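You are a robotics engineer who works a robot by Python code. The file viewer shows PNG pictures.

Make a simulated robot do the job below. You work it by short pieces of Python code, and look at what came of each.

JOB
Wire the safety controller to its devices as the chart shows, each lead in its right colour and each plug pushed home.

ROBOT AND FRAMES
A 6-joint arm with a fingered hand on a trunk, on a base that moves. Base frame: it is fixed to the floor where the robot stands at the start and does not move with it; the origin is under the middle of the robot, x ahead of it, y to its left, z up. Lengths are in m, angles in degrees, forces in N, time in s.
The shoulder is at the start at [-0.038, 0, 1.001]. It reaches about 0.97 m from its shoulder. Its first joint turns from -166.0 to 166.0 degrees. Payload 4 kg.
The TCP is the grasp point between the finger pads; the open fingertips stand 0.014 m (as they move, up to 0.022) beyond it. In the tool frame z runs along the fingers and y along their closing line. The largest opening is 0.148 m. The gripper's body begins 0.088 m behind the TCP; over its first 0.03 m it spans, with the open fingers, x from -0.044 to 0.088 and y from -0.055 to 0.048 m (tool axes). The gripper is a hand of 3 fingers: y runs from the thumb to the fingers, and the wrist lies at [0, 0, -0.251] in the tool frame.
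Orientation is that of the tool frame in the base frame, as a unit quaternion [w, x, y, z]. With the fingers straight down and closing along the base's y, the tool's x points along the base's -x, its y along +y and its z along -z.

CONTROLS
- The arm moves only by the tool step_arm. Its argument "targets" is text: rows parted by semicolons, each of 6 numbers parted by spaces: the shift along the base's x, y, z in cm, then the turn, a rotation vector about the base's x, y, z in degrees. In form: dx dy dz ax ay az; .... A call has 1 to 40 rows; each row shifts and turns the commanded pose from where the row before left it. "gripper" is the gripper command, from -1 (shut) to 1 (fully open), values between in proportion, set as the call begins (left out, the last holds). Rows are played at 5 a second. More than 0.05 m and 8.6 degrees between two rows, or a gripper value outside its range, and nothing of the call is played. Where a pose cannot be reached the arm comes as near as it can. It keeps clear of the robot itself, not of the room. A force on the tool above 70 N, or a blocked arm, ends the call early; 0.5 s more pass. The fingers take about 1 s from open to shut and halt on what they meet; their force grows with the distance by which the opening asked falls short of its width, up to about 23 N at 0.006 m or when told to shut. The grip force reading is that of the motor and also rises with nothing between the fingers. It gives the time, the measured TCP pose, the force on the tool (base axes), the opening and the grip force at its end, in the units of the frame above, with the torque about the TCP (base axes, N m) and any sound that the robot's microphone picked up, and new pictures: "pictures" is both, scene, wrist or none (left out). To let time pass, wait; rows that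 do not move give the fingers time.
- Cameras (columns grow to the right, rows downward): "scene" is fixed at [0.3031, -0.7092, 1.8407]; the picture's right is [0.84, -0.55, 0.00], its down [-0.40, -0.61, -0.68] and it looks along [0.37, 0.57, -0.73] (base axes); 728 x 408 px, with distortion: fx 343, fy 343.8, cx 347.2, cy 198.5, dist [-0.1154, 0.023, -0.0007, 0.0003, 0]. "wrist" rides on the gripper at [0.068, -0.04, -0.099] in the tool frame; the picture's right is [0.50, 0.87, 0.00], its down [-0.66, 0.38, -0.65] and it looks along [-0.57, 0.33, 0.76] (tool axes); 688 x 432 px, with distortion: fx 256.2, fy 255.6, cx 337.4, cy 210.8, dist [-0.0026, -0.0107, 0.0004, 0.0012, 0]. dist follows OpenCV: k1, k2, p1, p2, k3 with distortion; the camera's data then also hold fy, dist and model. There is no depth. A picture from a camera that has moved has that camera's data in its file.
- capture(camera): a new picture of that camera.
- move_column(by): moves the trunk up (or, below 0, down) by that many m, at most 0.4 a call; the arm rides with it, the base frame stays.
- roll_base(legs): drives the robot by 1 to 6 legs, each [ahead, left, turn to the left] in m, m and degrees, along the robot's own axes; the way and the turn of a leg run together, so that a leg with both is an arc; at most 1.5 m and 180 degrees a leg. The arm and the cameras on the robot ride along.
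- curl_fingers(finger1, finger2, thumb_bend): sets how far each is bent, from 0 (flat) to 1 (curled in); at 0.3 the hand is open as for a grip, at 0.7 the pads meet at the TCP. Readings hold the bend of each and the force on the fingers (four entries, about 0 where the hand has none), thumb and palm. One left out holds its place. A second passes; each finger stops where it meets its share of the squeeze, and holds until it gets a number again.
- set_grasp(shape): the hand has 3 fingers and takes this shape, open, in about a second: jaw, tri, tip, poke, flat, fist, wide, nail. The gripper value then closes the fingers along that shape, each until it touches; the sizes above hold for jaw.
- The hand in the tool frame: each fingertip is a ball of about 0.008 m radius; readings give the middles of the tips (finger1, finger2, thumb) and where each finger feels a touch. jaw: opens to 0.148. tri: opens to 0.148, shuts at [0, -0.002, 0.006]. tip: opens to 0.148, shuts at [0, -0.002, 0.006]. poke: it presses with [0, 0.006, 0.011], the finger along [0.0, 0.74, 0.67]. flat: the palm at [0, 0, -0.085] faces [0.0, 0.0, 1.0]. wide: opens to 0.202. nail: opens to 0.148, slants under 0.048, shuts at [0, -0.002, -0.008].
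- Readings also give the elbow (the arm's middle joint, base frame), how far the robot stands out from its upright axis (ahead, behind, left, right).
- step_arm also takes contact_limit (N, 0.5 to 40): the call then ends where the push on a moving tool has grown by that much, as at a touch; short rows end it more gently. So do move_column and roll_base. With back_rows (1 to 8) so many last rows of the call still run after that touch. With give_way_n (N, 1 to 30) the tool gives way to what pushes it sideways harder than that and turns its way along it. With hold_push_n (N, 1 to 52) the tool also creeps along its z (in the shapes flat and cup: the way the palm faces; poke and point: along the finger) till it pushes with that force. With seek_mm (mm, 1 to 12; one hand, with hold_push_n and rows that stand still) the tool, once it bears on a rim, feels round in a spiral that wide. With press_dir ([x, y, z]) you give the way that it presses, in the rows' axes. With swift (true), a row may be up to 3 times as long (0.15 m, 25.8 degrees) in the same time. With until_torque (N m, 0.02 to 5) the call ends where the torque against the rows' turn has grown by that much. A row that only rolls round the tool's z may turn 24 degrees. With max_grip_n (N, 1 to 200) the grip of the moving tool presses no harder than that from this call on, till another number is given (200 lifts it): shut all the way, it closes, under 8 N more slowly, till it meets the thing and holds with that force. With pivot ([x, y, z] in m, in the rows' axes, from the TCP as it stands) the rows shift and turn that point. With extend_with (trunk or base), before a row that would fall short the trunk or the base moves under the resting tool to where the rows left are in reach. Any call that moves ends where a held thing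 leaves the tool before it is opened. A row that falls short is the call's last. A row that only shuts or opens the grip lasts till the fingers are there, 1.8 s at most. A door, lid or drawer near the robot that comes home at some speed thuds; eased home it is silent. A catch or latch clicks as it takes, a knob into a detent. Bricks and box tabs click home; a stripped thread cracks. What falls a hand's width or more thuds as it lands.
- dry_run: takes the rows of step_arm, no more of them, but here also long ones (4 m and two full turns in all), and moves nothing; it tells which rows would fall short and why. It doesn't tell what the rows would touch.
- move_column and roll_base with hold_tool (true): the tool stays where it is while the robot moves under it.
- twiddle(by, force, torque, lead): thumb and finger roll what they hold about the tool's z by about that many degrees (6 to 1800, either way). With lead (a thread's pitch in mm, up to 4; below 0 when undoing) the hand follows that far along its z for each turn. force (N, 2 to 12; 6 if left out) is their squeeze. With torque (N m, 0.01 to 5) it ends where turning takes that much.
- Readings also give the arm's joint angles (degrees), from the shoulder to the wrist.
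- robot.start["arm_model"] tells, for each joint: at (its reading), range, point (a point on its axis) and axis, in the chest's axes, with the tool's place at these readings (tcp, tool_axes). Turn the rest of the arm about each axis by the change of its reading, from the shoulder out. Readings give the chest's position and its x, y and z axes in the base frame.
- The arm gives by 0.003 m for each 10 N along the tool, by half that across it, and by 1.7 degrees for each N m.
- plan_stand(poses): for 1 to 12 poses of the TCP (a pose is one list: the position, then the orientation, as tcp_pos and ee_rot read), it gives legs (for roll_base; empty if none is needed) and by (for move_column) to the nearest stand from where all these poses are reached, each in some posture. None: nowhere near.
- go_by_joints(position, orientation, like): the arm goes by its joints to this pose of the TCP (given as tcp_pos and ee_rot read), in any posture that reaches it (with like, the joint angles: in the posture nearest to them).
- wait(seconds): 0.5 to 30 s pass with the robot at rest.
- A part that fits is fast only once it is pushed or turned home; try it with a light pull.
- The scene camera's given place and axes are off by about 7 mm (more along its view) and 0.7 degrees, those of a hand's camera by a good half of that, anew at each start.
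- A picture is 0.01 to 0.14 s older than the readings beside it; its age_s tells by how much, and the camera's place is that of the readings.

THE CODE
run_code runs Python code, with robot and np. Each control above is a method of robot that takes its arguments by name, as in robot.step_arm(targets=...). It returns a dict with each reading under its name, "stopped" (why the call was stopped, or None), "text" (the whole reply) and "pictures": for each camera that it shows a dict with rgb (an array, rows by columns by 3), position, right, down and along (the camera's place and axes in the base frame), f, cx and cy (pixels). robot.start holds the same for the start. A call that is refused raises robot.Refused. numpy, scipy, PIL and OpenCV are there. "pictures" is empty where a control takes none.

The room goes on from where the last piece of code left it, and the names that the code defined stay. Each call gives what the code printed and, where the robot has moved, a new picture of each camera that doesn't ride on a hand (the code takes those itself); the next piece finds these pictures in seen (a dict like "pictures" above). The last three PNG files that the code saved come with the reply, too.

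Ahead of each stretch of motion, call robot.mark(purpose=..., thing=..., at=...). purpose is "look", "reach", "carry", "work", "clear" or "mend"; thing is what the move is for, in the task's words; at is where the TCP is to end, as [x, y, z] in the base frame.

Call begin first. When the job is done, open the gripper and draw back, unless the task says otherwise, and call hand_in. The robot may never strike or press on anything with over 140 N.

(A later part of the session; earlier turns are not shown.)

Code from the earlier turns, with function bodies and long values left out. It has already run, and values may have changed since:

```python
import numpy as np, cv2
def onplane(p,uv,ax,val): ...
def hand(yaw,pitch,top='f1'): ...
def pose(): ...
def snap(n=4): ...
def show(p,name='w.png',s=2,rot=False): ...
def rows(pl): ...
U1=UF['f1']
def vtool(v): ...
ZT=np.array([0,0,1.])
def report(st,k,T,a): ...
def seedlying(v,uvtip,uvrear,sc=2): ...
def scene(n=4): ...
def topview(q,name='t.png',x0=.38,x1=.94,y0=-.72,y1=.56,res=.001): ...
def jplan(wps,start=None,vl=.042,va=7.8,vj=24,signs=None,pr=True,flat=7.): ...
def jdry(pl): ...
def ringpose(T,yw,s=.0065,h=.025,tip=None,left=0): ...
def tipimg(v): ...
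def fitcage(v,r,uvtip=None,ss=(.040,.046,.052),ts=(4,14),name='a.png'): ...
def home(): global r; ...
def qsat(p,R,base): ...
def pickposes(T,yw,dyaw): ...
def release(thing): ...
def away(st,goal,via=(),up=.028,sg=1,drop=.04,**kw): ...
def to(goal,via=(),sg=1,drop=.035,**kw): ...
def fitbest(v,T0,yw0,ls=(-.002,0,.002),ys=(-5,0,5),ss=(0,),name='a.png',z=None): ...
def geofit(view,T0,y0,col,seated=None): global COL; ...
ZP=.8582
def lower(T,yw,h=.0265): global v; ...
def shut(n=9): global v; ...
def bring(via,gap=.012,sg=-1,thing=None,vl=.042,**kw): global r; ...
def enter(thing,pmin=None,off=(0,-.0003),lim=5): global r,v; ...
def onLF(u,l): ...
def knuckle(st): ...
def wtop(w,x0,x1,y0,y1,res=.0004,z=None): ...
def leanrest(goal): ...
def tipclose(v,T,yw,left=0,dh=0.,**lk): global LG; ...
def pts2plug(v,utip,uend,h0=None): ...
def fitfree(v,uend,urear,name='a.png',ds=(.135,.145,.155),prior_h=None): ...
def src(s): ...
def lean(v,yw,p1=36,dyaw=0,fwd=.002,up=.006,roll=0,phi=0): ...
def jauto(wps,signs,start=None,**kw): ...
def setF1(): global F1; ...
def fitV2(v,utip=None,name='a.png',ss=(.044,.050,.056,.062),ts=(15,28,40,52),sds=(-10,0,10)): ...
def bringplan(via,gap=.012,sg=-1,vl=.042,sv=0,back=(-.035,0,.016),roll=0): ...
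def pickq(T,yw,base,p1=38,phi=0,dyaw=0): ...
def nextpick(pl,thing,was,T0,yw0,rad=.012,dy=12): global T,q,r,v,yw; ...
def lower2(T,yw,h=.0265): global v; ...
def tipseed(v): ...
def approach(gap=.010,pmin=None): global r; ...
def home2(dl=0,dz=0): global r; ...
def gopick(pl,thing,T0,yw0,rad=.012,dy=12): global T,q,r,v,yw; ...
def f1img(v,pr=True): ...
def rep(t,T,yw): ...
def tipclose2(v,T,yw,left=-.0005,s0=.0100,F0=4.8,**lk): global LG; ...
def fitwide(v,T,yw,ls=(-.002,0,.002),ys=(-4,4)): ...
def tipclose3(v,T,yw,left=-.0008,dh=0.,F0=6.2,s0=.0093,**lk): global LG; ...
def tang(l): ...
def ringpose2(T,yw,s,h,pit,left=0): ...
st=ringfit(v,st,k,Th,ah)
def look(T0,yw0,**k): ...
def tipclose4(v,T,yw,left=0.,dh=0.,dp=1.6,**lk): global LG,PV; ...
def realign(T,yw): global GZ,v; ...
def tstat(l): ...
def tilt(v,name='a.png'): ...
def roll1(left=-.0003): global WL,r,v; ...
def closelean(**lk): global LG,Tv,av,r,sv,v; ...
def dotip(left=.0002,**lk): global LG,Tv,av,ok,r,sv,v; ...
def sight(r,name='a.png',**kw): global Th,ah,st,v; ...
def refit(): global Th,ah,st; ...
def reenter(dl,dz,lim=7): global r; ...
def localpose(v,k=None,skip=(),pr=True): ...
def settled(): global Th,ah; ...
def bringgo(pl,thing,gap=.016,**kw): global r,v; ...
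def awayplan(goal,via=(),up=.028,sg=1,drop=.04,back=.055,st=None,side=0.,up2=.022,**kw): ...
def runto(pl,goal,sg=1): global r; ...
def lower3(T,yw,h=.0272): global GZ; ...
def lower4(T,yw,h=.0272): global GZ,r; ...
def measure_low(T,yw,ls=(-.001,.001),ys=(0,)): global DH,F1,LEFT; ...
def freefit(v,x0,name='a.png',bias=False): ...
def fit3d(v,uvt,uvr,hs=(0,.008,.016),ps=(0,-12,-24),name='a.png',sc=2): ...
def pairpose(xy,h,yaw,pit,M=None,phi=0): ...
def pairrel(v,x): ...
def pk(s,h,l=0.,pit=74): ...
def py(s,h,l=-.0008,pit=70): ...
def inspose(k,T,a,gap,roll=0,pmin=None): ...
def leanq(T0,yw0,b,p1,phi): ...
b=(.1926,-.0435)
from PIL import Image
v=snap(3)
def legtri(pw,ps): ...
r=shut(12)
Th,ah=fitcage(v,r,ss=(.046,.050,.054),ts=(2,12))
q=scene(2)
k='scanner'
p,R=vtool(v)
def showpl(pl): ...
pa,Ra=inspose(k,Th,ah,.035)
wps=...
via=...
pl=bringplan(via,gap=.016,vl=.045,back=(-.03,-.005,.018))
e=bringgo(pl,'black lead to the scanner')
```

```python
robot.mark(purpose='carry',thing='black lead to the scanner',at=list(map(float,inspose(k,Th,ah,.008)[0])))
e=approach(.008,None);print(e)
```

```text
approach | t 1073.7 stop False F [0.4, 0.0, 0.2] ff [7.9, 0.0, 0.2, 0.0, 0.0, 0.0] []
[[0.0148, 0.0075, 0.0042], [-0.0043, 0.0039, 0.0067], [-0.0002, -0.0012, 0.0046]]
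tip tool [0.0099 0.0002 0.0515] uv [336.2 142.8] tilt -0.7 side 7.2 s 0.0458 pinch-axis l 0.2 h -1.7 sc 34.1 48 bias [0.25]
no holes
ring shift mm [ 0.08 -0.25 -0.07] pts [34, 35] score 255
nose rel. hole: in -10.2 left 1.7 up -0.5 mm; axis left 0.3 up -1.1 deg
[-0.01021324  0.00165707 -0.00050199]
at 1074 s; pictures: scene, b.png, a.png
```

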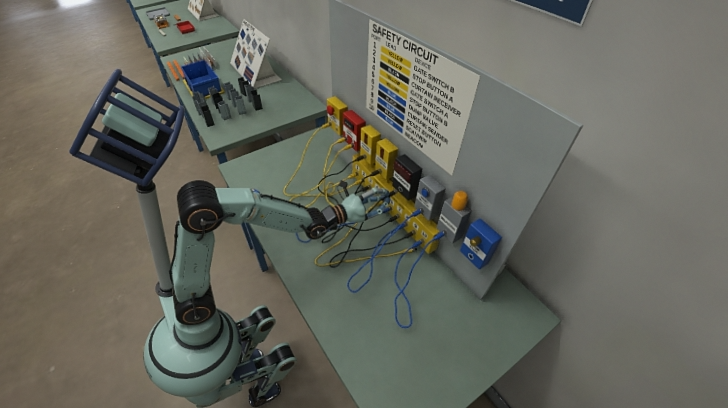

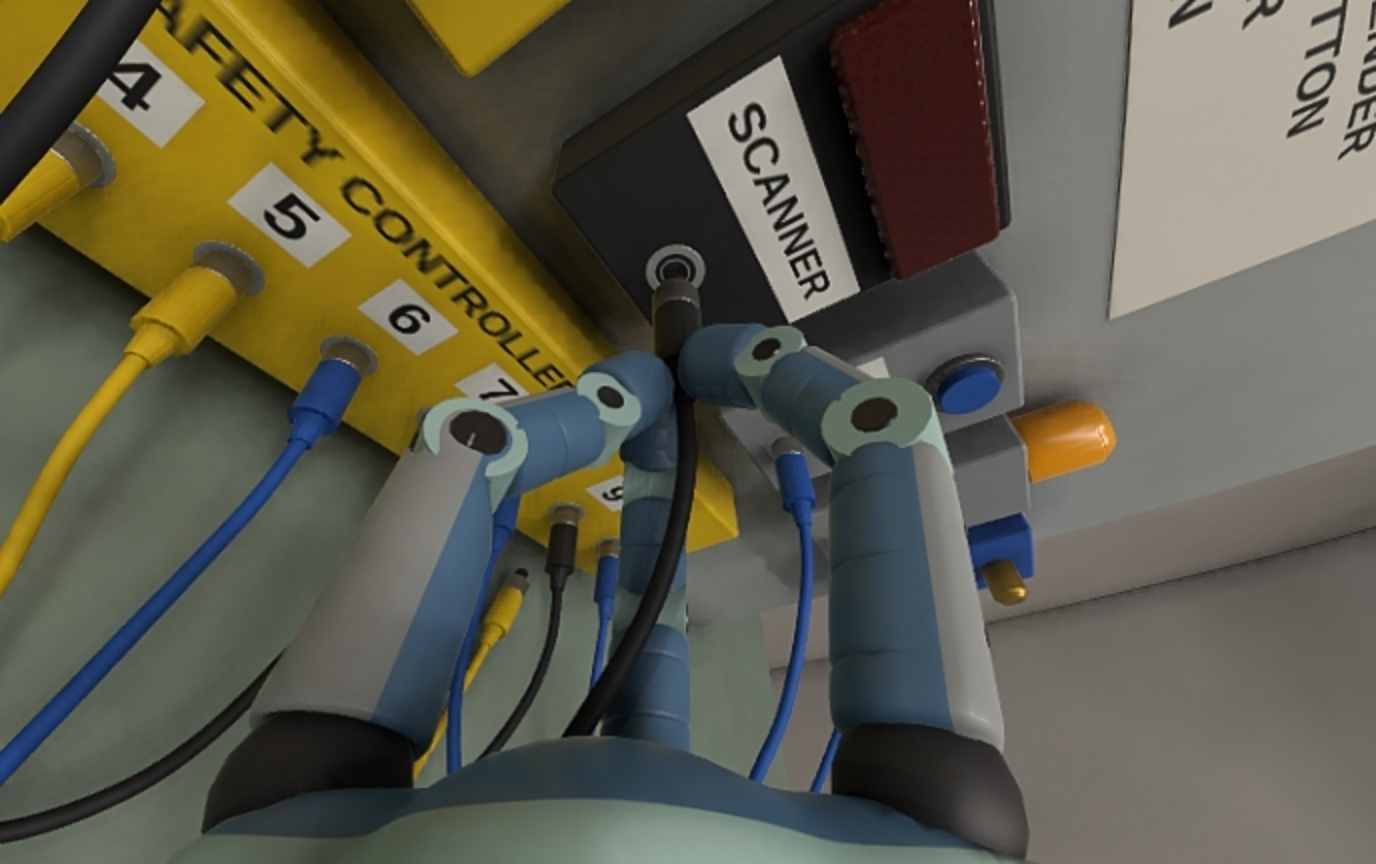

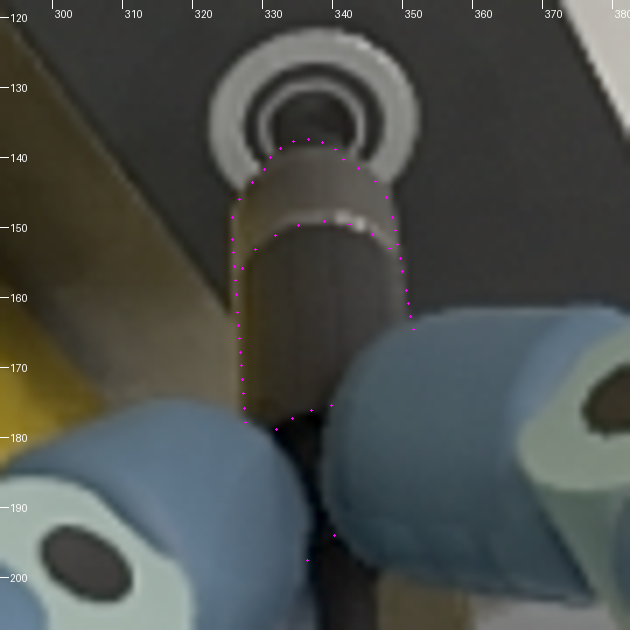

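```python
Th=np.array([.0096,.0007,.0527]);report(st,k,Th,ah)
x_=enter('black lead into the scanner',None,off=(0,0),lim=6);print(x_)
```

```text
nose rel. hole: in -9.1 left 0.9 up -0.6 mm; axis left 0.3 up -1.1 deg
push 1 | t 1075.5 stop True F [-0.8, 1.4, -1.7] ff [8.3, 0.0, 0.0, 0.0, 0.0, 0.0] []
no holes
nose rel. hole: in 0.7 left -0.3 up -0.6 mm; axis left -0.3 up -0.2 deg
in socket: depth 1.1 left 0.2 up -0.7 mm, axis left 0.5 up 0.6, sc 27.4 n 41
   f1 s 49.9 left 1.7 up 7.6  to face 48.9
   f2 s 47.3 left -3.7 up -10.3  to face 46.0
   th s 48.4 left 3.0 up -9.2  to face 47.3
[ 0.00105949  0.0001647  -0.00068695  0.00817332  0.01037974]
at 1076 s; pictures: scene, a.png
```

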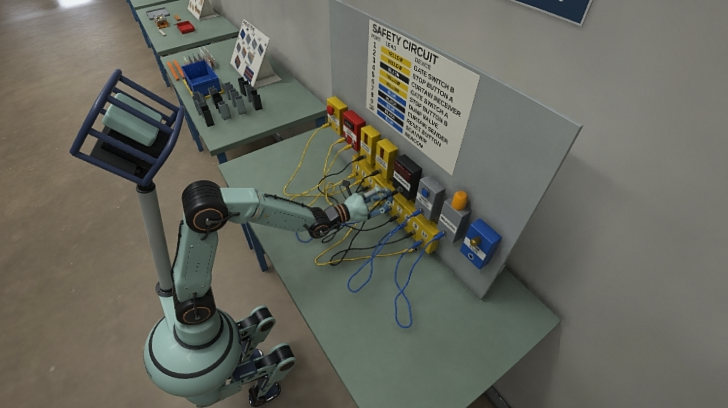

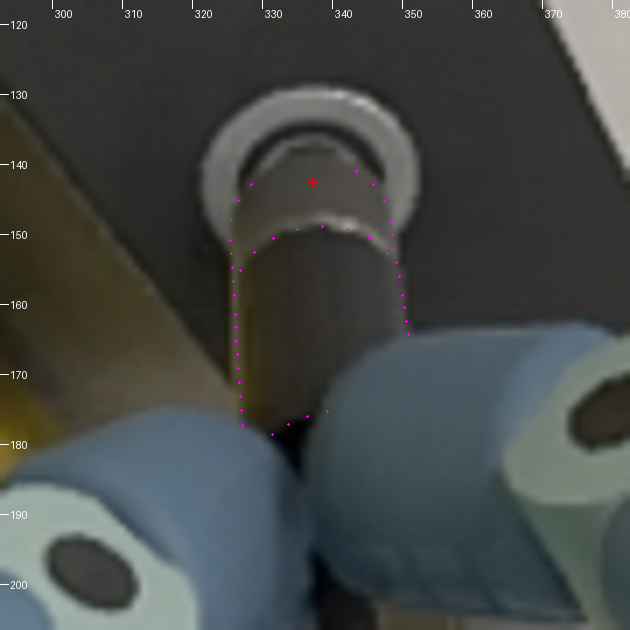

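```python
print(r['text']);e=refit();print(e)
```

```text
time: 1075.5
tcp_pos: [0.8474, -0.132, 1.0313]
ee_rot: [0.234, 0.691, 0.129, 0.671]
ft_force: [-0.8, 1.4, -1.7]
torque: [-0.01, 0.03, -0.02]
opening: 0.0
grip_force: 14.3
shape: jaw
bend: [0.67, 0.71, 0.7]
finger forces: [8.3, 0.0, 0.0, 0.0, 0.0, 0.0]
fingertips: [[0.0137, 0.0085, 0.0033], [-0.0043, 0.0039, 0.0067], [-0.0002, -0.0012, 0.0046]]
touch: [[0.0099, 0.0058, 0.0065], -, -]
joint angles: [8.0, 3.4, 0.0, 115.0, 1.2, -42.7, 61.1]
elbow: [0.3206, -0.0514, 1.2336]
joints allow a turn about the tool's z of: [110.0, -230.0]
trunk travel left (down, up): [-0.04, 0.276]
robot x, y, heading: [0.1927, -0.0436, 0.0]
stands out: [0.672, 0.313, 0.357, 0.26]
chest position: [0.145, -0.0427, 0.8917]
chest axes: [[0.971, 0.0008, -0.2391], [-0.0009, 1.0, 0.0], [0.2391, 0.0002, 0.971]]
stopped in row 6: the force on the tool changed by as much as was asked; the commanded pose now lies on the row's line, as far along as the tool got
tip tool [0.0095 0.0002 0.0535] uv [335.9 141.9] tilt -0.1 side 8.1 s 0.0483 pinch-axis l 0.8 h -1.1 sc 27.1 41 bias [0.48]
no holes
nose rel. hole: in 1.5 left -0.1 up -0.9 mm; axis left 0.6 up 0.4 deg
ring shift mm [-0.25 -0.36 -0.11] pts [10, 31] score 163
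nose rel. hole: in 1.5 left 0.2 up -0.5 mm; axis left 0.6 up 0.4 deg
[ 0.00152531  0.00016898 -0.00050267]
at 1076 s; pictures: a.png, b.png
```

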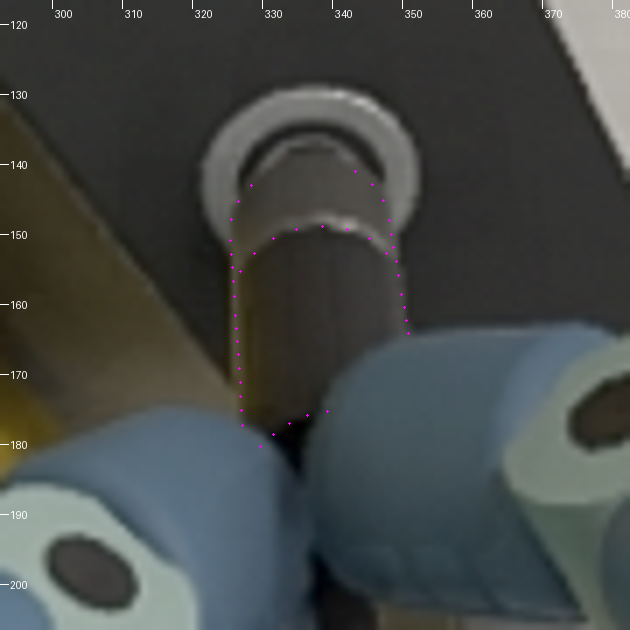

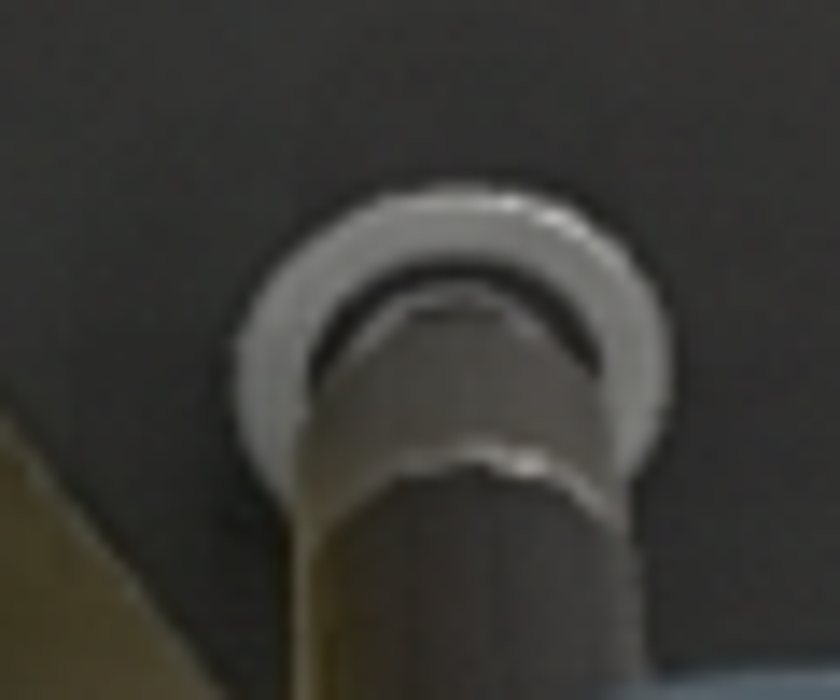

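```python
ok=home2(.0002,-.0002);print(ok)
```

```text
push 2 | t 1077.2 stop True F [-3.5, -1.5, -2.1] ff [7.2, 0.0, 0.0, 0.1, 0.0, 0.0] ['heard: snap']
pull -4.3 mm [5.1, 0.5, -0.2] [5.3, 0.0, 0.1, 0.0, 0.0, 0.1]
no holes
nose rel. hole: in 7.4 left 0.1 up -0.9 mm; axis left 0.5 up 0.4 deg
in socket: depth 6.9 left 0.5 up -1.0 mm, axis left -0.1 up 0.9, sc 27.8 n 40
   f1 s 49.7 left 3.0 up 7.9  to face 42.8
   f2 s 47.3 left -4.3 up -9.8  to face 40.2
   th s 48.5 left 2.4 up -8.8  to face 41.5
HOLDS
True
at 1078 s; pictures: scene, a.png
```

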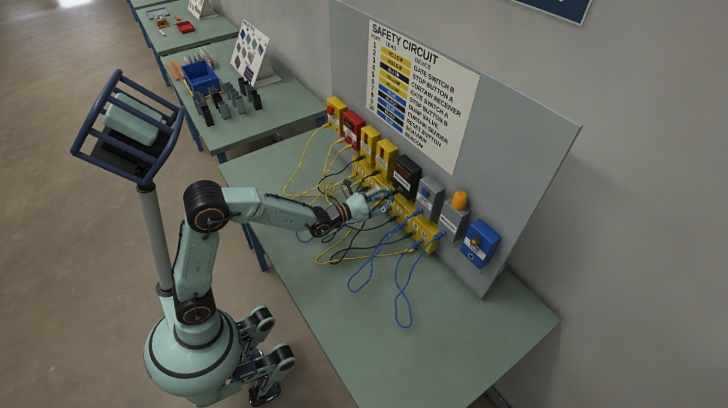

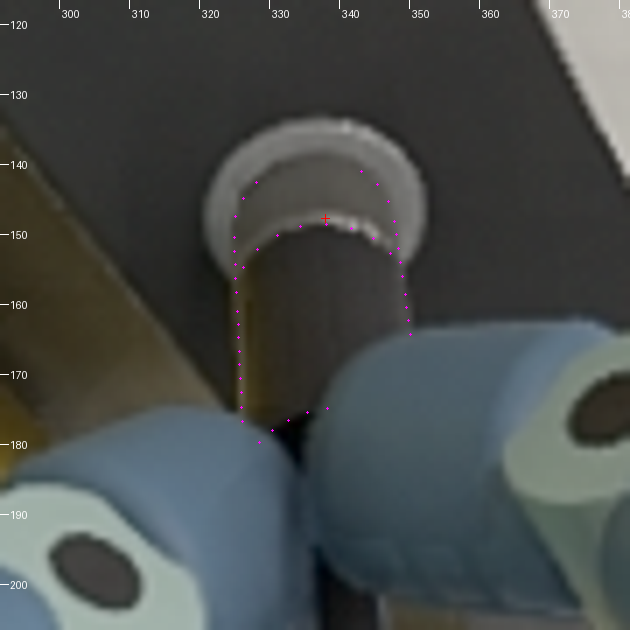

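```python
im=Image.fromarray(q['rgb'].astype(np.uint8)).crop((235,170,295,215));im.resize((960,720),Image.LANCZOS).save('c.png')
for uv in((251,189.5),(259,194)): print(onplane(q,np.array(uv),2,ZP))
T0=np.array([.527,.333,ZP]);yw0=110
print(pickq(T0,yw0,b));
for p1,phi in((38,0),(38,10),(42,15),(38,-10)): print(p1,phi,leanq(T0,yw0,b,p1,phi))
```

```text
[0.52306972 0.32891635 0.8582    ]
[0.54033257 0.28643508 0.8582    ]
([[-44, 8, 96, -4, 63, -5]], [[-20, 8, 109, 54, 65, -61], [-20, 8, 109, -126, -65, 119]])
38 0 J4 [-4, 1, 11, 21, 31, 41, 50, 54] J5 [63, 61, 58, 57, 58, 60, 63, 65] J6 [-6, -10, -19, -29, -39, -49, -58, -62]
38 10 J4 [-4, 1, 11, 21, 30, 39, 47, 51] J5 [63, 62, 62, 62, 64, 67, 70, 72] J6 [-6, -10, -18, -27, -35, -42, -48, -51]
42 15 J4 [-4, 1, 10, 19, 27, 35, 42, 46] J5 [63, 63, 63, 65, 67, 70, 73, 74] J6 [-6, -9, -17, -24, -31, -36, -41, -43]
38 -10 J4 [-4, 1, 10, 21, 33, 45, 55, 59] J5 [63, 60, 55, 52, 52, 53, 57, 59] J6 [-6, -9, -19, -30, -43, -56, -68, -74]
at 1078 s; pictures: c.png
```

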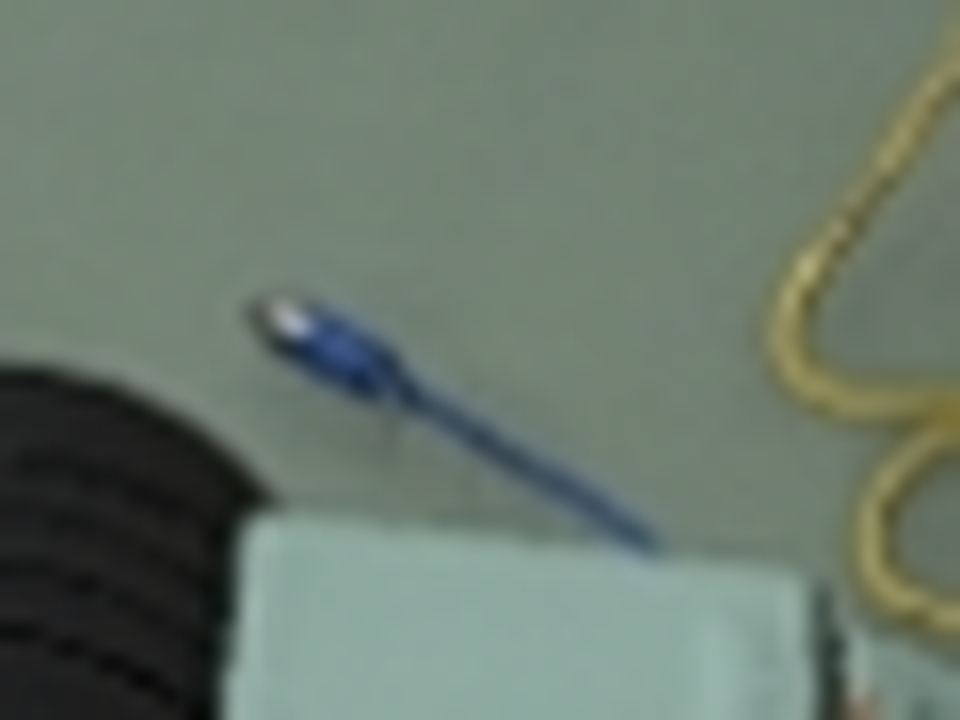

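```python
T0=np.array([.523,.331,ZP]);yw0=111
goal=ringpose(T0,yw0,s=.009,h=.05)
pl=awayplan(goal,via=[[.745,-.03,1.09],[.66,.14,1.04]],drop=.05,back=.06,up=.03,up2=.022)
if pl: showpl(pl)
```

```text
6.6 7.0 would fall short: row 8 (row 8: the arm can't take that pose from this posture; short by 0.016 m and 4.0 degre
6.6 11.0 would fall short: row 8 (row 8: the arm can't take that pose from this posture; short by 0.016 m and 4.0 degre
rows 21 q end [-44.   6.  94.  -3.  68.  -7.] J4 [1, 1, 1, 0, 0, 0, 0, 0, 0, 0, -1, -1, -1, -2, -2, -2, -2, -3, -3, -3, -3] J5 [-39, -33, -25, -18, -11, -5, 1, 7, 13, 18, 23, 28, 33, 38, 43, 47, 52, 56, 61, 65, 68] J6 range -7.0 61.0 pitch [0, 2, 5, 9, 13, 18, 22, 26, 30, 35, 39, 43, 48, 52, 57, 61, 66, 70, 75, 80, 82]
max x [0.865, 0.836, 0.811, 0.793, 0.778, 0.763, 0.748, 0.734, 0.719, 0.704, 0.688, 0.672, 0.657, 0.646, 0.638, 0.629, 0.62, 0.611, 0.606, 0.608, 0.61] 
lowest mm [148, 176, 190, 194, 196, 193, 187, 181, 176, 171, 163, 153, 141, 129, 118, 107, 96, 85, 69, 45, 33]
[[0.846, -0.132, 1.051], [0.817, -0.129, 1.072], [0.789, -0.113, 1.083], [0.768, -0.08, 1.087], [0.751, -0.043, 1.088], [0.735, -0.009, 1.083], [0.719, 0.022, 1.075], [0.704, 0.051, 1.066], [0.69, 0.08, 1.058], [0.676, 0.107, 1.05], [0.662, 0.133, 1.041], [0.647, 0.156, 1.03], [0.63, 0.176, 1.017], [0.614, 0.195, 1.005], [0.598, 0.214, 0.993], [0.583, 0.233, 0.982], [0.567, 0.251, 0.97], [0.553, 0.268, 0.958], [0.544, 0.279, 0.94], [0.542, 0.282, 0.915], [0.542, 0.282, 0.901]]
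[ 0.846 -0.132  1.051] yaw -9 pitch -0 wrist [ 0.6  -0.09  1.05] cam [ 0.76 -0.05  1.09] tip [ 0.9   -0.135  1.059] [  8   1 114   1 -39  61]
[ 0.817 -0.129  1.072] yaw -9 pitch 2 wrist [ 0.57 -0.09  1.08] cam [ 0.73 -0.04  1.11] tip [ 0.871 -0.132  1.078] [  8  -5 117   1 -33  57]
[ 0.789 -0.113  1.083] yaw -7 pitch 6 wrist [ 0.54 -0.08  1.11] cam [ 0.7  -0.03  1.12] tip [ 0.843 -0.114  1.085] [  7 -11 119   1 -25  53]
[ 0.768 -0.08   1.087] yaw -4 pitch 10 wrist [ 0.52 -0.06  1.13] cam [0.68 0.   1.13] tip [ 0.822 -0.078  1.085] [  4 -16 120   0 -18  49]
[ 0.751 -0.043  1.088] yaw -0 pitch 14 wrist [ 0.51 -0.04  1.15] cam [0.66 0.03 1.13] tip [ 0.805 -0.037  1.081] [  0 -19 120   0 -11  44]
[ 0.735 -0.009  1.083] yaw 4 pitch 18 wrist [ 0.5  -0.03  1.16] cam [0.64 0.06 1.13] tip [7.870e-01 1.000e-03 1.073e+00] [ -4 -21 120   0  -5  40]
[0.719 0.022 1.075] yaw 8 pitch 22 wrist [ 0.49 -0.01  1.17] cam [0.62 0.09 1.12] tip [0.769 0.036 1.06 ] [ -8 -22 120   0   1  36]
[0.704 0.051 1.066] yaw 12 pitch 27 wrist [0.49 0.   1.18] cam [0.6  0.11 1.12] tip [0.752 0.069 1.047] [-11 -23 119   0   7  32]
[0.69  0.08  1.058] yaw 17 pitch 31 wrist [0.48 0.02 1.19] cam [0.59 0.13 1.11] tip [0.734 0.101 1.035] [-15 -23 118   0  13  28]
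[0.676 0.107 1.05 ] yaw 21 pitch 35 wrist [0.48 0.03 1.19] cam [0.57 0.15 1.11] tip [0.717 0.132 1.023] [-19 -22 116   0  18  24]
[0.662 0.133 1.041] yaw 25 pitch 39 wrist [0.49 0.05 1.2 ] cam [0.56 0.17 1.1 ] tip [0.699 0.159 1.01 ] [-22 -21 115  -1  23  21]
[0.647 0.156 1.03 ] yaw 30 pitch 44 wrist [0.49 0.07 1.2 ] cam [0.54 0.19 1.09] tip [0.679 0.184 0.996] [-25 -20 113  -1  28  18]
[0.63  0.176 1.017] yaw 34 pitch 48 wrist [0.49 0.08 1.2 ] cam [0.53 0.2  1.08] tip [0.657 0.205 0.98 ] [-28 -19 112  -1  33  15]
[0.614 0.195 1.005] yaw 39 pitch 53 wrist [0.5 0.1 1.2] cam [0.51 0.21 1.08] tip [0.636 0.224 0.965] [-31 -17 110  -2  38  12]
[0.598 0.214 0.993] yaw 43 pitch 57 wrist [0.5  0.12 1.2 ] cam [0.5  0.23 1.07] tip [0.615 0.243 0.95 ] [-34 -15 108  -2  43   9]
[0.583 0.233 0.982] yaw 49 pitch 62 wrist [0.5  0.14 1.2 ] cam [0.48 0.24 1.06] tip [0.595 0.26  0.936] [-37 -12 106  -2  47   6]
[0.567 0.251 0.97 ] yaw 55 pitch 66 wrist [0.51 0.17 1.2 ] cam [0.47 0.25 1.05] tip [0.574 0.276 0.923] [-40  -9 104  -2  52   3]
[0.553 0.268 0.958] yaw 62 pitch 71 wrist [0.51 0.19 1.19] cam [0.46 0.26 1.05] tip [0.555 0.291 0.909] [-43  -6 101  -3  56   1]
[0.544 0.279 0.94 ] yaw 72 pitch 76 wrist [0.52 0.22 1.18] cam [0.46 0.27 1.03] tip [0.542 0.298 0.889] [-44  -2  98  -3  61  -2]
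[0.542 0.282 0.915] yaw 91 pitch 81 wrist [0.54 0.24 1.16] cam [0.46 0.28 1.01] tip [0.535 0.296 0.863] [-44   3  95  -3  65  -5]
[0.542 0.282 0.901] yaw 111 pitch 83 wrist [0.55 0.25 1.15] cam [0.47 0.28 1.  ] tip [0.532 0.294 0.849] [-44   6  94  -3  68  -7]
at 1078 s; pictures: scene
```

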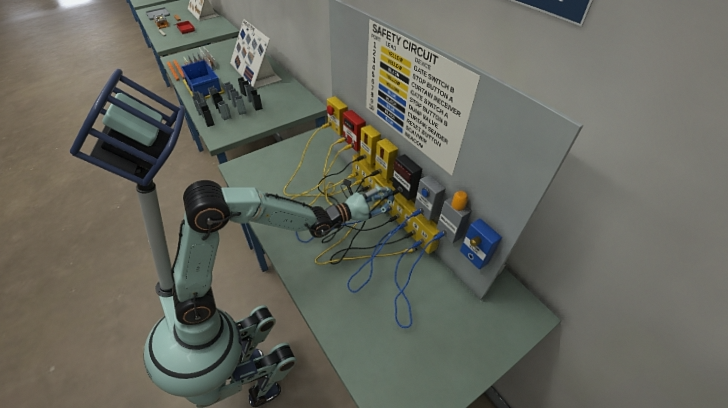

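```python
release('black lead in the scanner')
pl=awayplan(goal,via=[[.745,-.03,1.09],[.66,.14,1.04]],drop=.05,back=.06,up=.03,up2=.022)
COL='blue'
robot.mark(purpose='reach',thing='blue lead for the dump valve',at=list(map(float,goal[0])))
r=runto(pl,goal);setF1();v=snap(3);show(v,'b.png')
q=scene(3);topview(q,'t.png');
```

```text
opened [0.53, 0.65, 0.65] [-0.1, 0.4, -0.3] [0.0, 0.0, 0.1, 0.0, 0.0, 0.1]
rows 24 q end [-44.   6.  94.  -3.  68.  -7.] J4 [1, 1, 0, 0, 0, 0, 0, 0, 0, 0, 0, -1, -1, -1, -1, -2, -2, -2, -2, -3, -3, -3, -3, -3] J5 [-40, -33, -26, -20, -14, -8, -3, 3, 7, 12, 17, 21, 26, 30, 34, 38, 42, 46, 50, 54, 58, 62, 66, 68] J6 range -7.0 61.0 pitch [0, 2, 5, 9, 12, 16, 19, 23, 27, 30, 34, 37, 41, 45, 49, 53, 56, 60, 64, 68, 72, 76, 81, 82]
max x [0.864, 0.835, 0.811, 0.794, 0.782, 0.769, 0.757, 0.744, 0.732, 0.719, 0.706, 0.693, 0.679, 0.666, 0.653, 0.645, 0.638, 0.63, 0.623, 0.615, 0.608, 0.606, 0.608, 0.61] 
lowest mm [146, 174, 188, 193, 196, 195, 191, 185, 180, 176, 172, 166, 158, 148, 138, 128, 118, 109, 100, 91, 80, 64, 44, 33]
[[0.844, -0.132, 1.049], [0.816, -0.13, 1.07], [0.789, -0.115, 1.081], [0.77, -0.087, 1.086], [0.756, -0.054, 1.088], [0.741, -0.024, 1.086], [0.728, 0.004, 1.08], [0.715, 0.03, 1.072], [0.702, 0.055, 1.065], [0.69, 0.079, 1.058], [0.679, 0.103, 1.051], [0.667, 0.126, 1.044], [0.654, 0.146, 1.035], [0.64, 0.164, 1.025], [0.626, 0.181, 1.014], [0.612, 0.197, 1.004], [0.599, 0.213, 0.994], [0.586, 0.229, 0.984], [0.572, 0.245, 0.974], [0.56, 0.26, 0.964], [0.549, 0.274, 0.953], [0.543, 0.28, 0.935], [0.542, 0.282, 0.913], [0.542, 0.282, 0.901]]
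moved | t 1084.8 None err mm 1.1 deg 0.4 q [-43.9, 6.1, 0.0, 93.3, -2.9, 68.0, -6.8] F [-0.6, -0.4, -0.4] ff [0.1, 0.1, 0.0, 0.1, 0.0, 0.1] []
at 1085 s; pictures: scene, b.png, t.png
```

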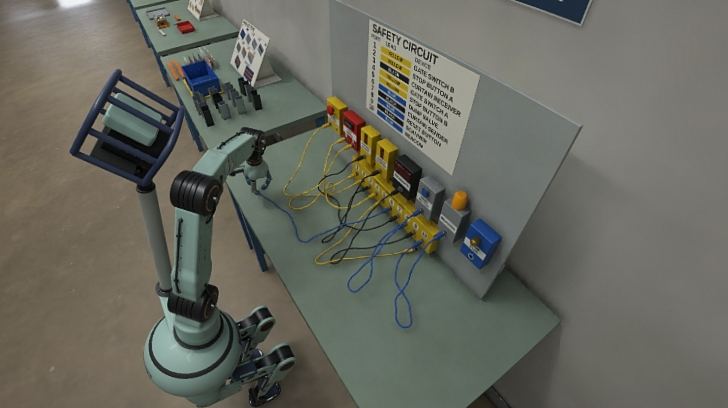

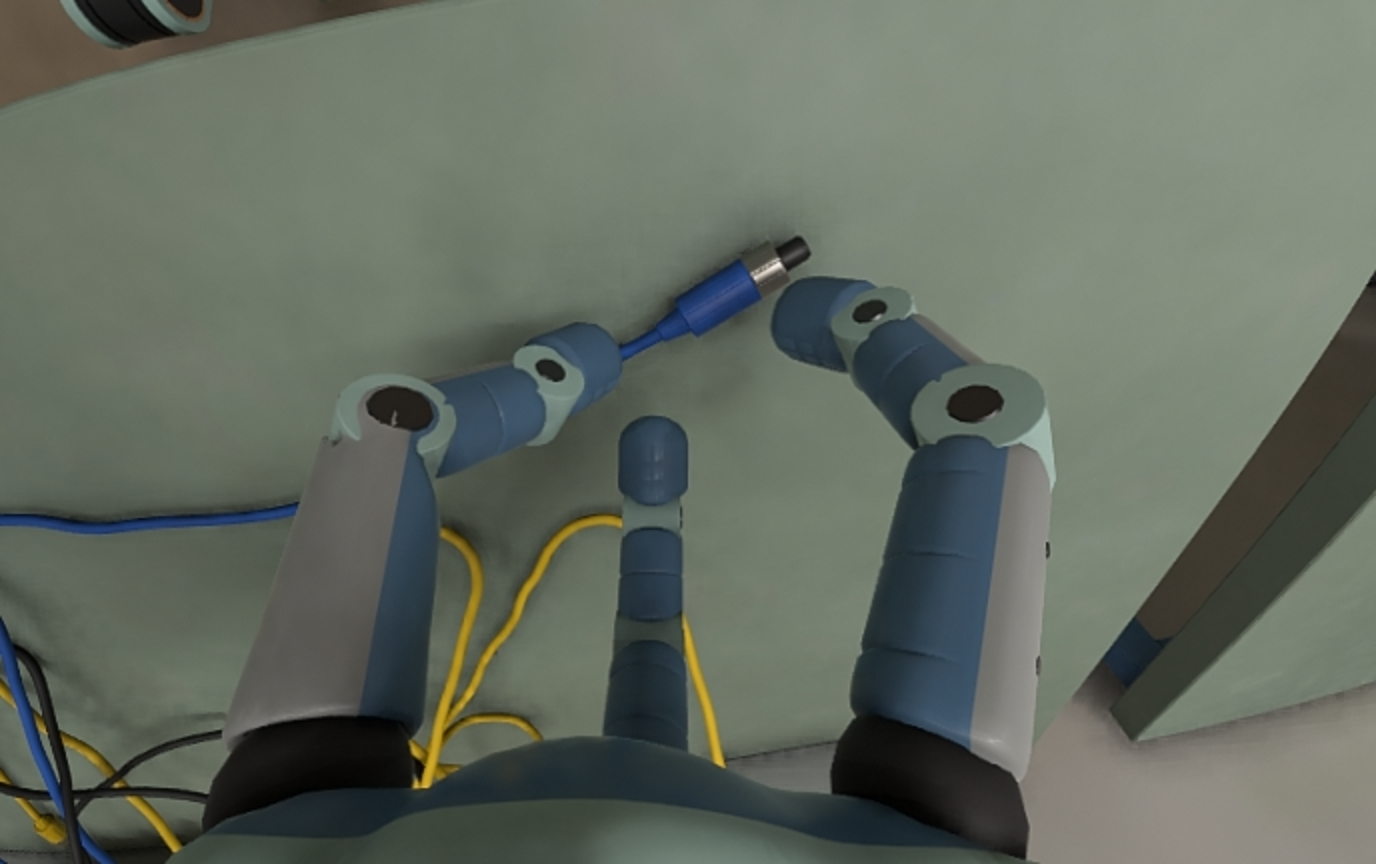

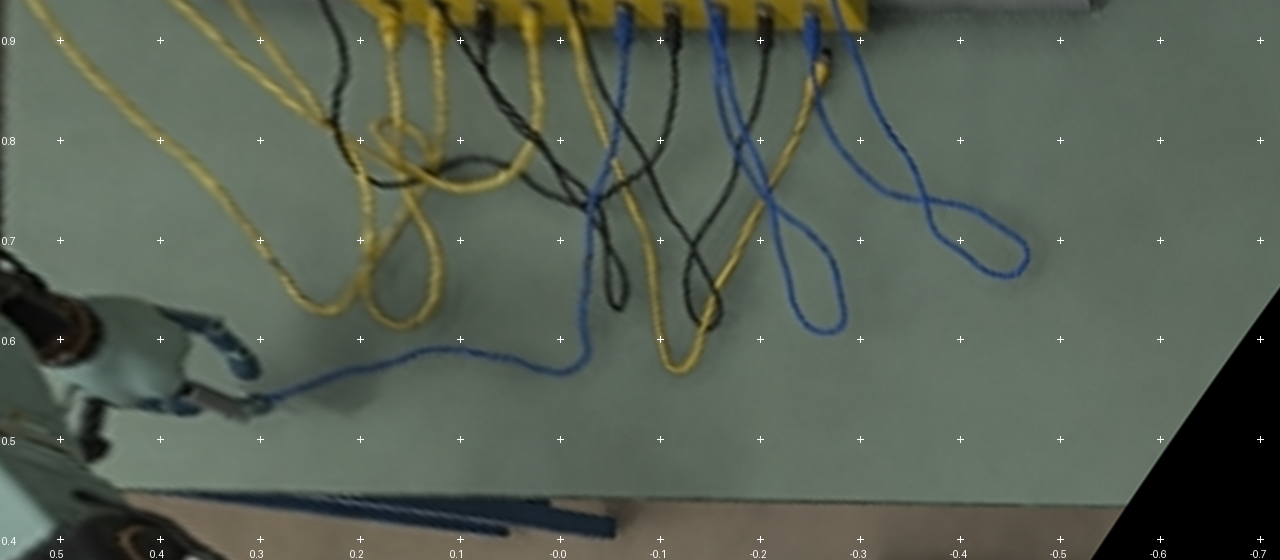

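```python
T,yw=seedlying(v,(808,246),(660,333));print(T,yw)
T,yw=fitwide(v,T,yw);print(T,yw)
x=fit3d(v,(808,246),(660,333));print(x,np.degrees(x[3:5]))
```

```text
[0.5246789  0.33718193 0.8582    ] 111.79867519818318
plug tip [0.5246 0.336 ] yaw 112.6 78 73 sc [70, 70, 70, 70, 70, 70]
plug tip [0.5246 0.336 ] yaw 112.6 78 73 sc [70, 70, 70, 65, 55]
[0.52456724 0.33596577 0.8582    ] 112.60566326612579
sc 70.2 [0.5245 0.3359 0.8584] h 8.1 yaw 112.3 pitch -0.6
sc 70.1 [0.5245 0.3359 0.8584] h 8.1 yaw 112.4 pitch -0.5
sc 70.1 [0.5245 0.3359 0.8584] h 8.1 yaw 112.4 pitch -0.5
sc 70.1 [0.5245 0.3359 0.8584] h 8.1 yaw 112.4 pitch -0.5
[ 0.52450475  0.33589261  0.85837042  1.96072329 -0.00996774] [112.34116907  -0.57110915]
at 1085 s; pictures: a.png
```

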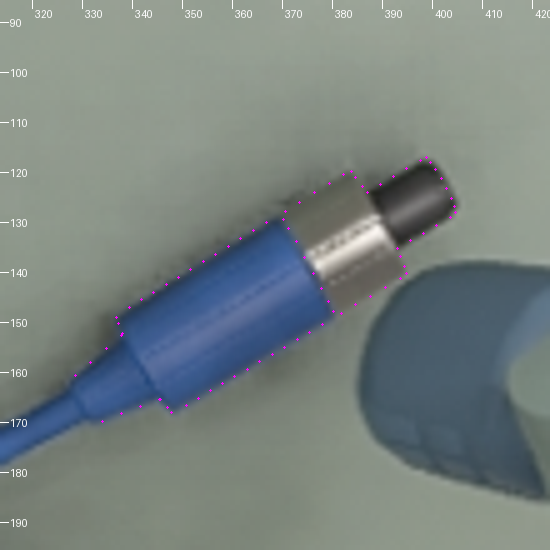

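```python
T,yw=lower3(T,yw);print(T,yw,r['stopped'],r['ft_force'])
```

```text
plug tip [0.5258 0.337 ] yaw 112.4 57 56 sc [51, 51, 51, 48, 33, 32]
plug tip [0.5258 0.337 ] yaw 112.4 57 56 sc [51, 51, 51, 36, 34]
f1 s 10.4 left 0.8 up 19.0
f2 s 60.3 left -14.7 up 12.4
th s 62.4 left 15.5 up 12.2
tip [0.5251 0.3367 0.8595] yaw 112.5 pitch 0.0 57 55 bias [-0.18]
f1 from picture r 44.0 left 0.9 (reading 42.6 0.1) score 4.1
z offset -0.3 fitz 1.3 -> dh -0.2 F1 42.6
-> DH -0.2 LEFT -0.3
[0.52584687 0.33699533 0.8582    ] 112.39814077436667 None [-0.6, -0.4, -0.4]
at 1086 s; pictures: scene, a.png, b.png
```

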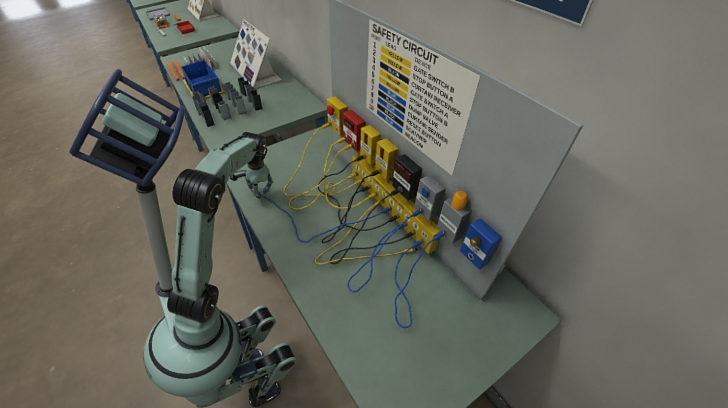

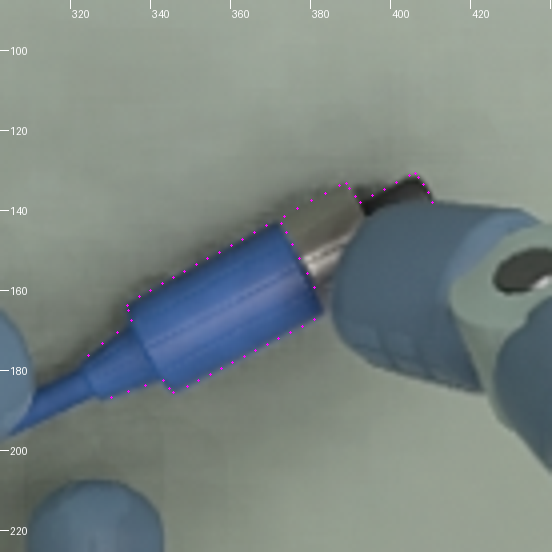

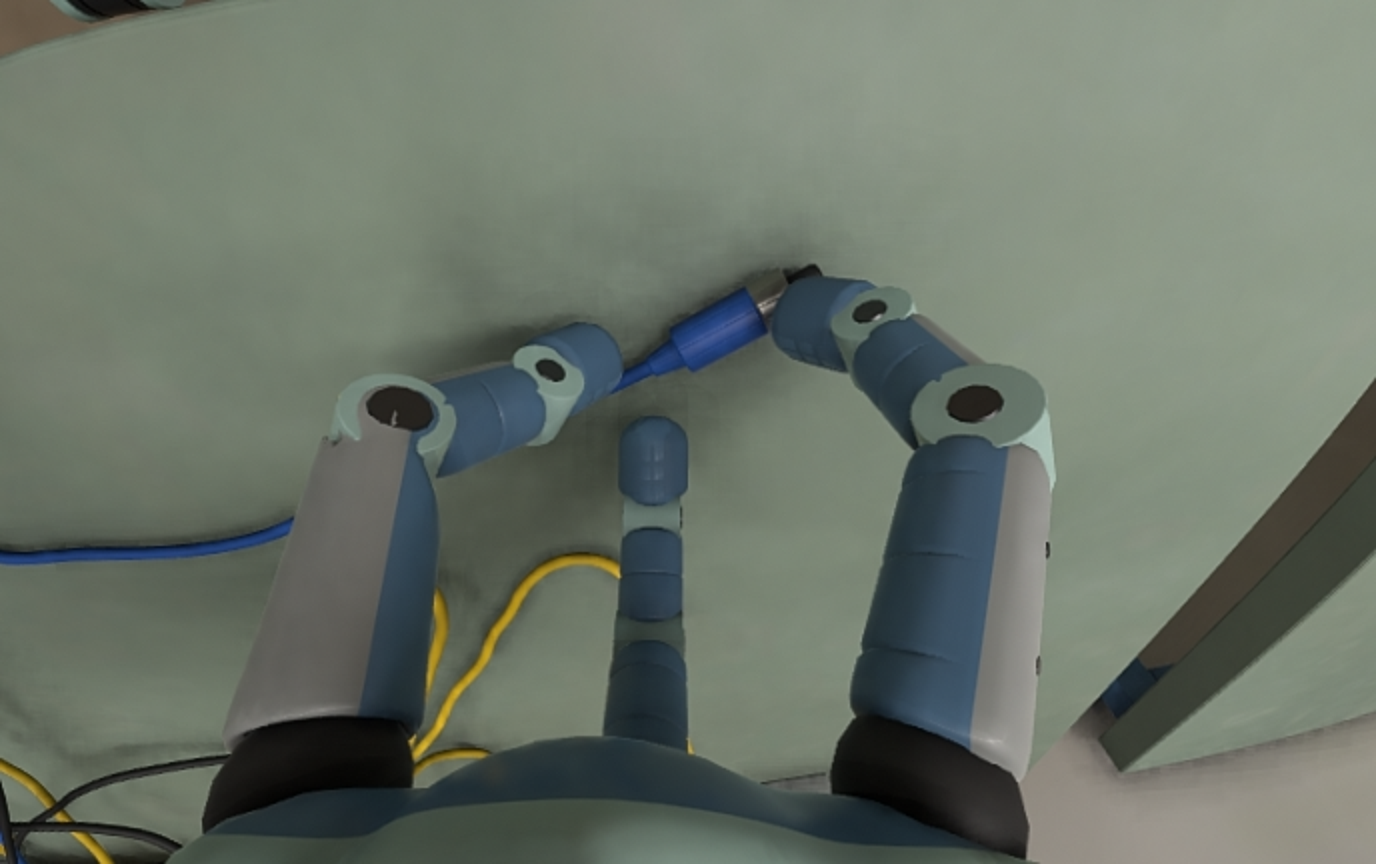

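```python
DH=-.0005;F1=U1*.0431+ZT*.006
res=dotip(left=-.0002,p1=38,phi=0,up=.008,fwd=0.)
```

```text
n 12 q end [-20.   9. 106.  53.  67. -61.] min [-44.   6.  95.  -3.  59. -61.] max [-20.   9. 106.  53.  67.  -8.] maxstep [ 4.  1.  2. 10.  3. 10.] err 0.000
dry: every row is in reach
moved | t 1091.0 None err mm 5.0 deg 0.7 q [-20.8, 9.0, 0.0, 106.6, 52.5, 65.9, -60.9] F [-0.1, 0.3, -0.7] ff [0.0, 0.0, 0.0, 0.0, 0.0, 0.1] []
1087.5 [7.4, 0.0, 0.0, 0.1, 0.0, 0.0] h [18.7 12.8 12.5] s 3.8 l -2.4 back 16 left 6 d 3.5
1088.3 [7.5, 0.0, 0.1, 0.1, 0.0, 0.0] h [19.7 12.4 12.1] s 3.3 l 1.1 back 17 left 3 d 5.2
1089.2 [7.1, 0.0, 0.0, 0.0, 0.1, 0.1] h [19.8 14.5 14.7] s 3.1 l 1.0 back 26 left 17 d 6.2
True
in V: s 48.0 left -0.1 above 9.8 tilt 37.3 side -0.7 low 18.4 world pitch -1 sc [82, 82, 82, 82, 78]
at 1091 s; pictures: scene, b.png, a.png
```

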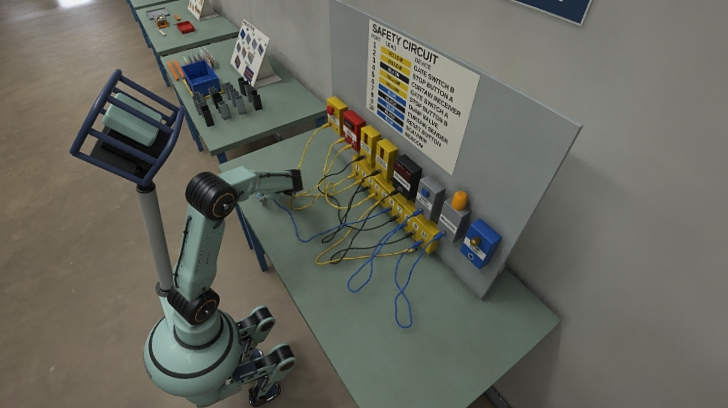

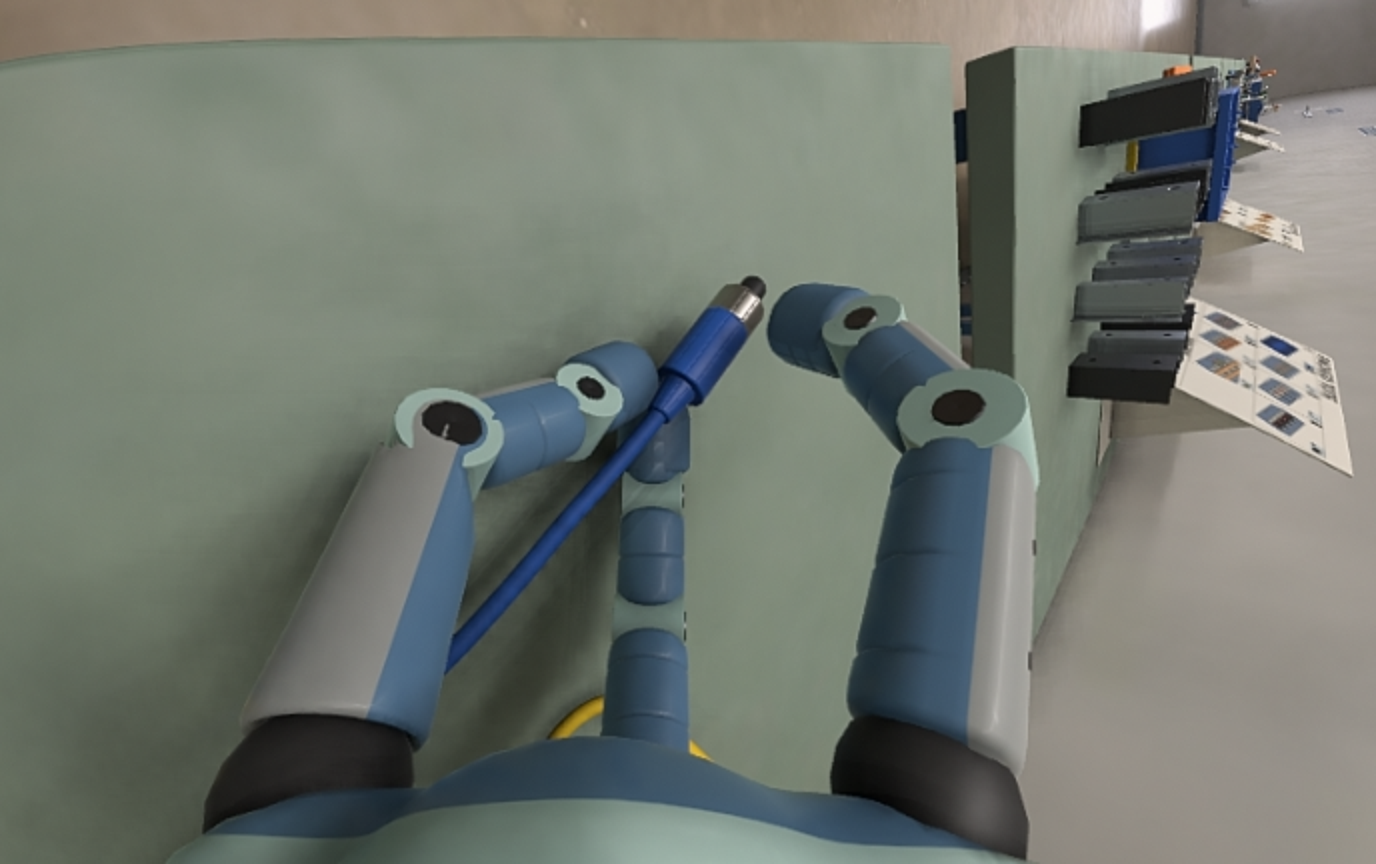

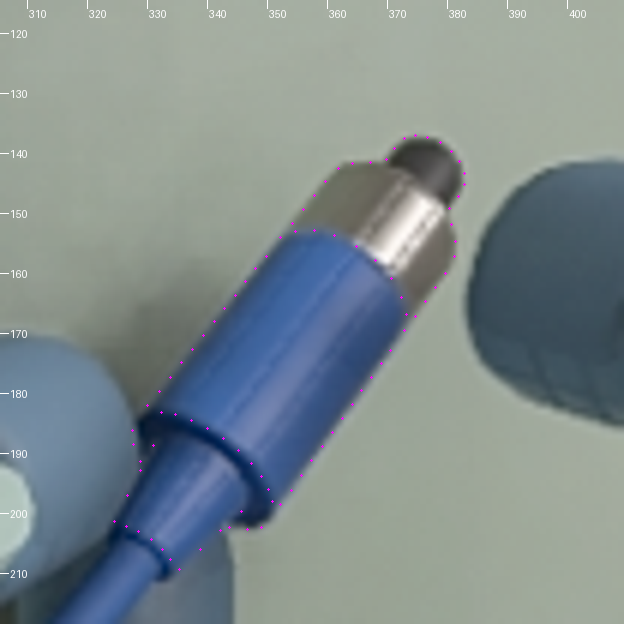

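```python
r=shut(12);Th,ah=fitcage(v,r,ss=(.046,.050,.054),ts=(2,12))
k='valve';print(inspose(k,Th,ah,.016)[0],qsat(*inspose(k,Th,ah,.016),b),r['joint angles'],pose()[0])
```

```text
1093.4 [6.9, 0.1, 0.0, 0.0, 0.0, 0.0] [[0.0153, 0.009, 0.0039], [-0.0045, 0.0056, 0.0074], [-0.0009, -0.0045, 0.0059]] [-0.1, -0.4, -0.2] 9.7
cage: tip [0.0126 0.0061 0.0513] tilt 8.3 side 2.1 s 45.5 off l -0.4 h -0.1 sc [(42, 46), (41, 45), (40, 45), (40, 45), (38, 46)]
[ 0.82375087 -0.45252407  1.03316354] [[49, 23, 82, -69, -50, 125], [49, 23, 82, 111, 50, -55]] [-20.7, 9.0, 0.0, 106.6, 52.5, 66.0, -60.8] [0.5442 0.2904 0.8748]
at 1093 s; pictures: scene, b.png, a.png
```

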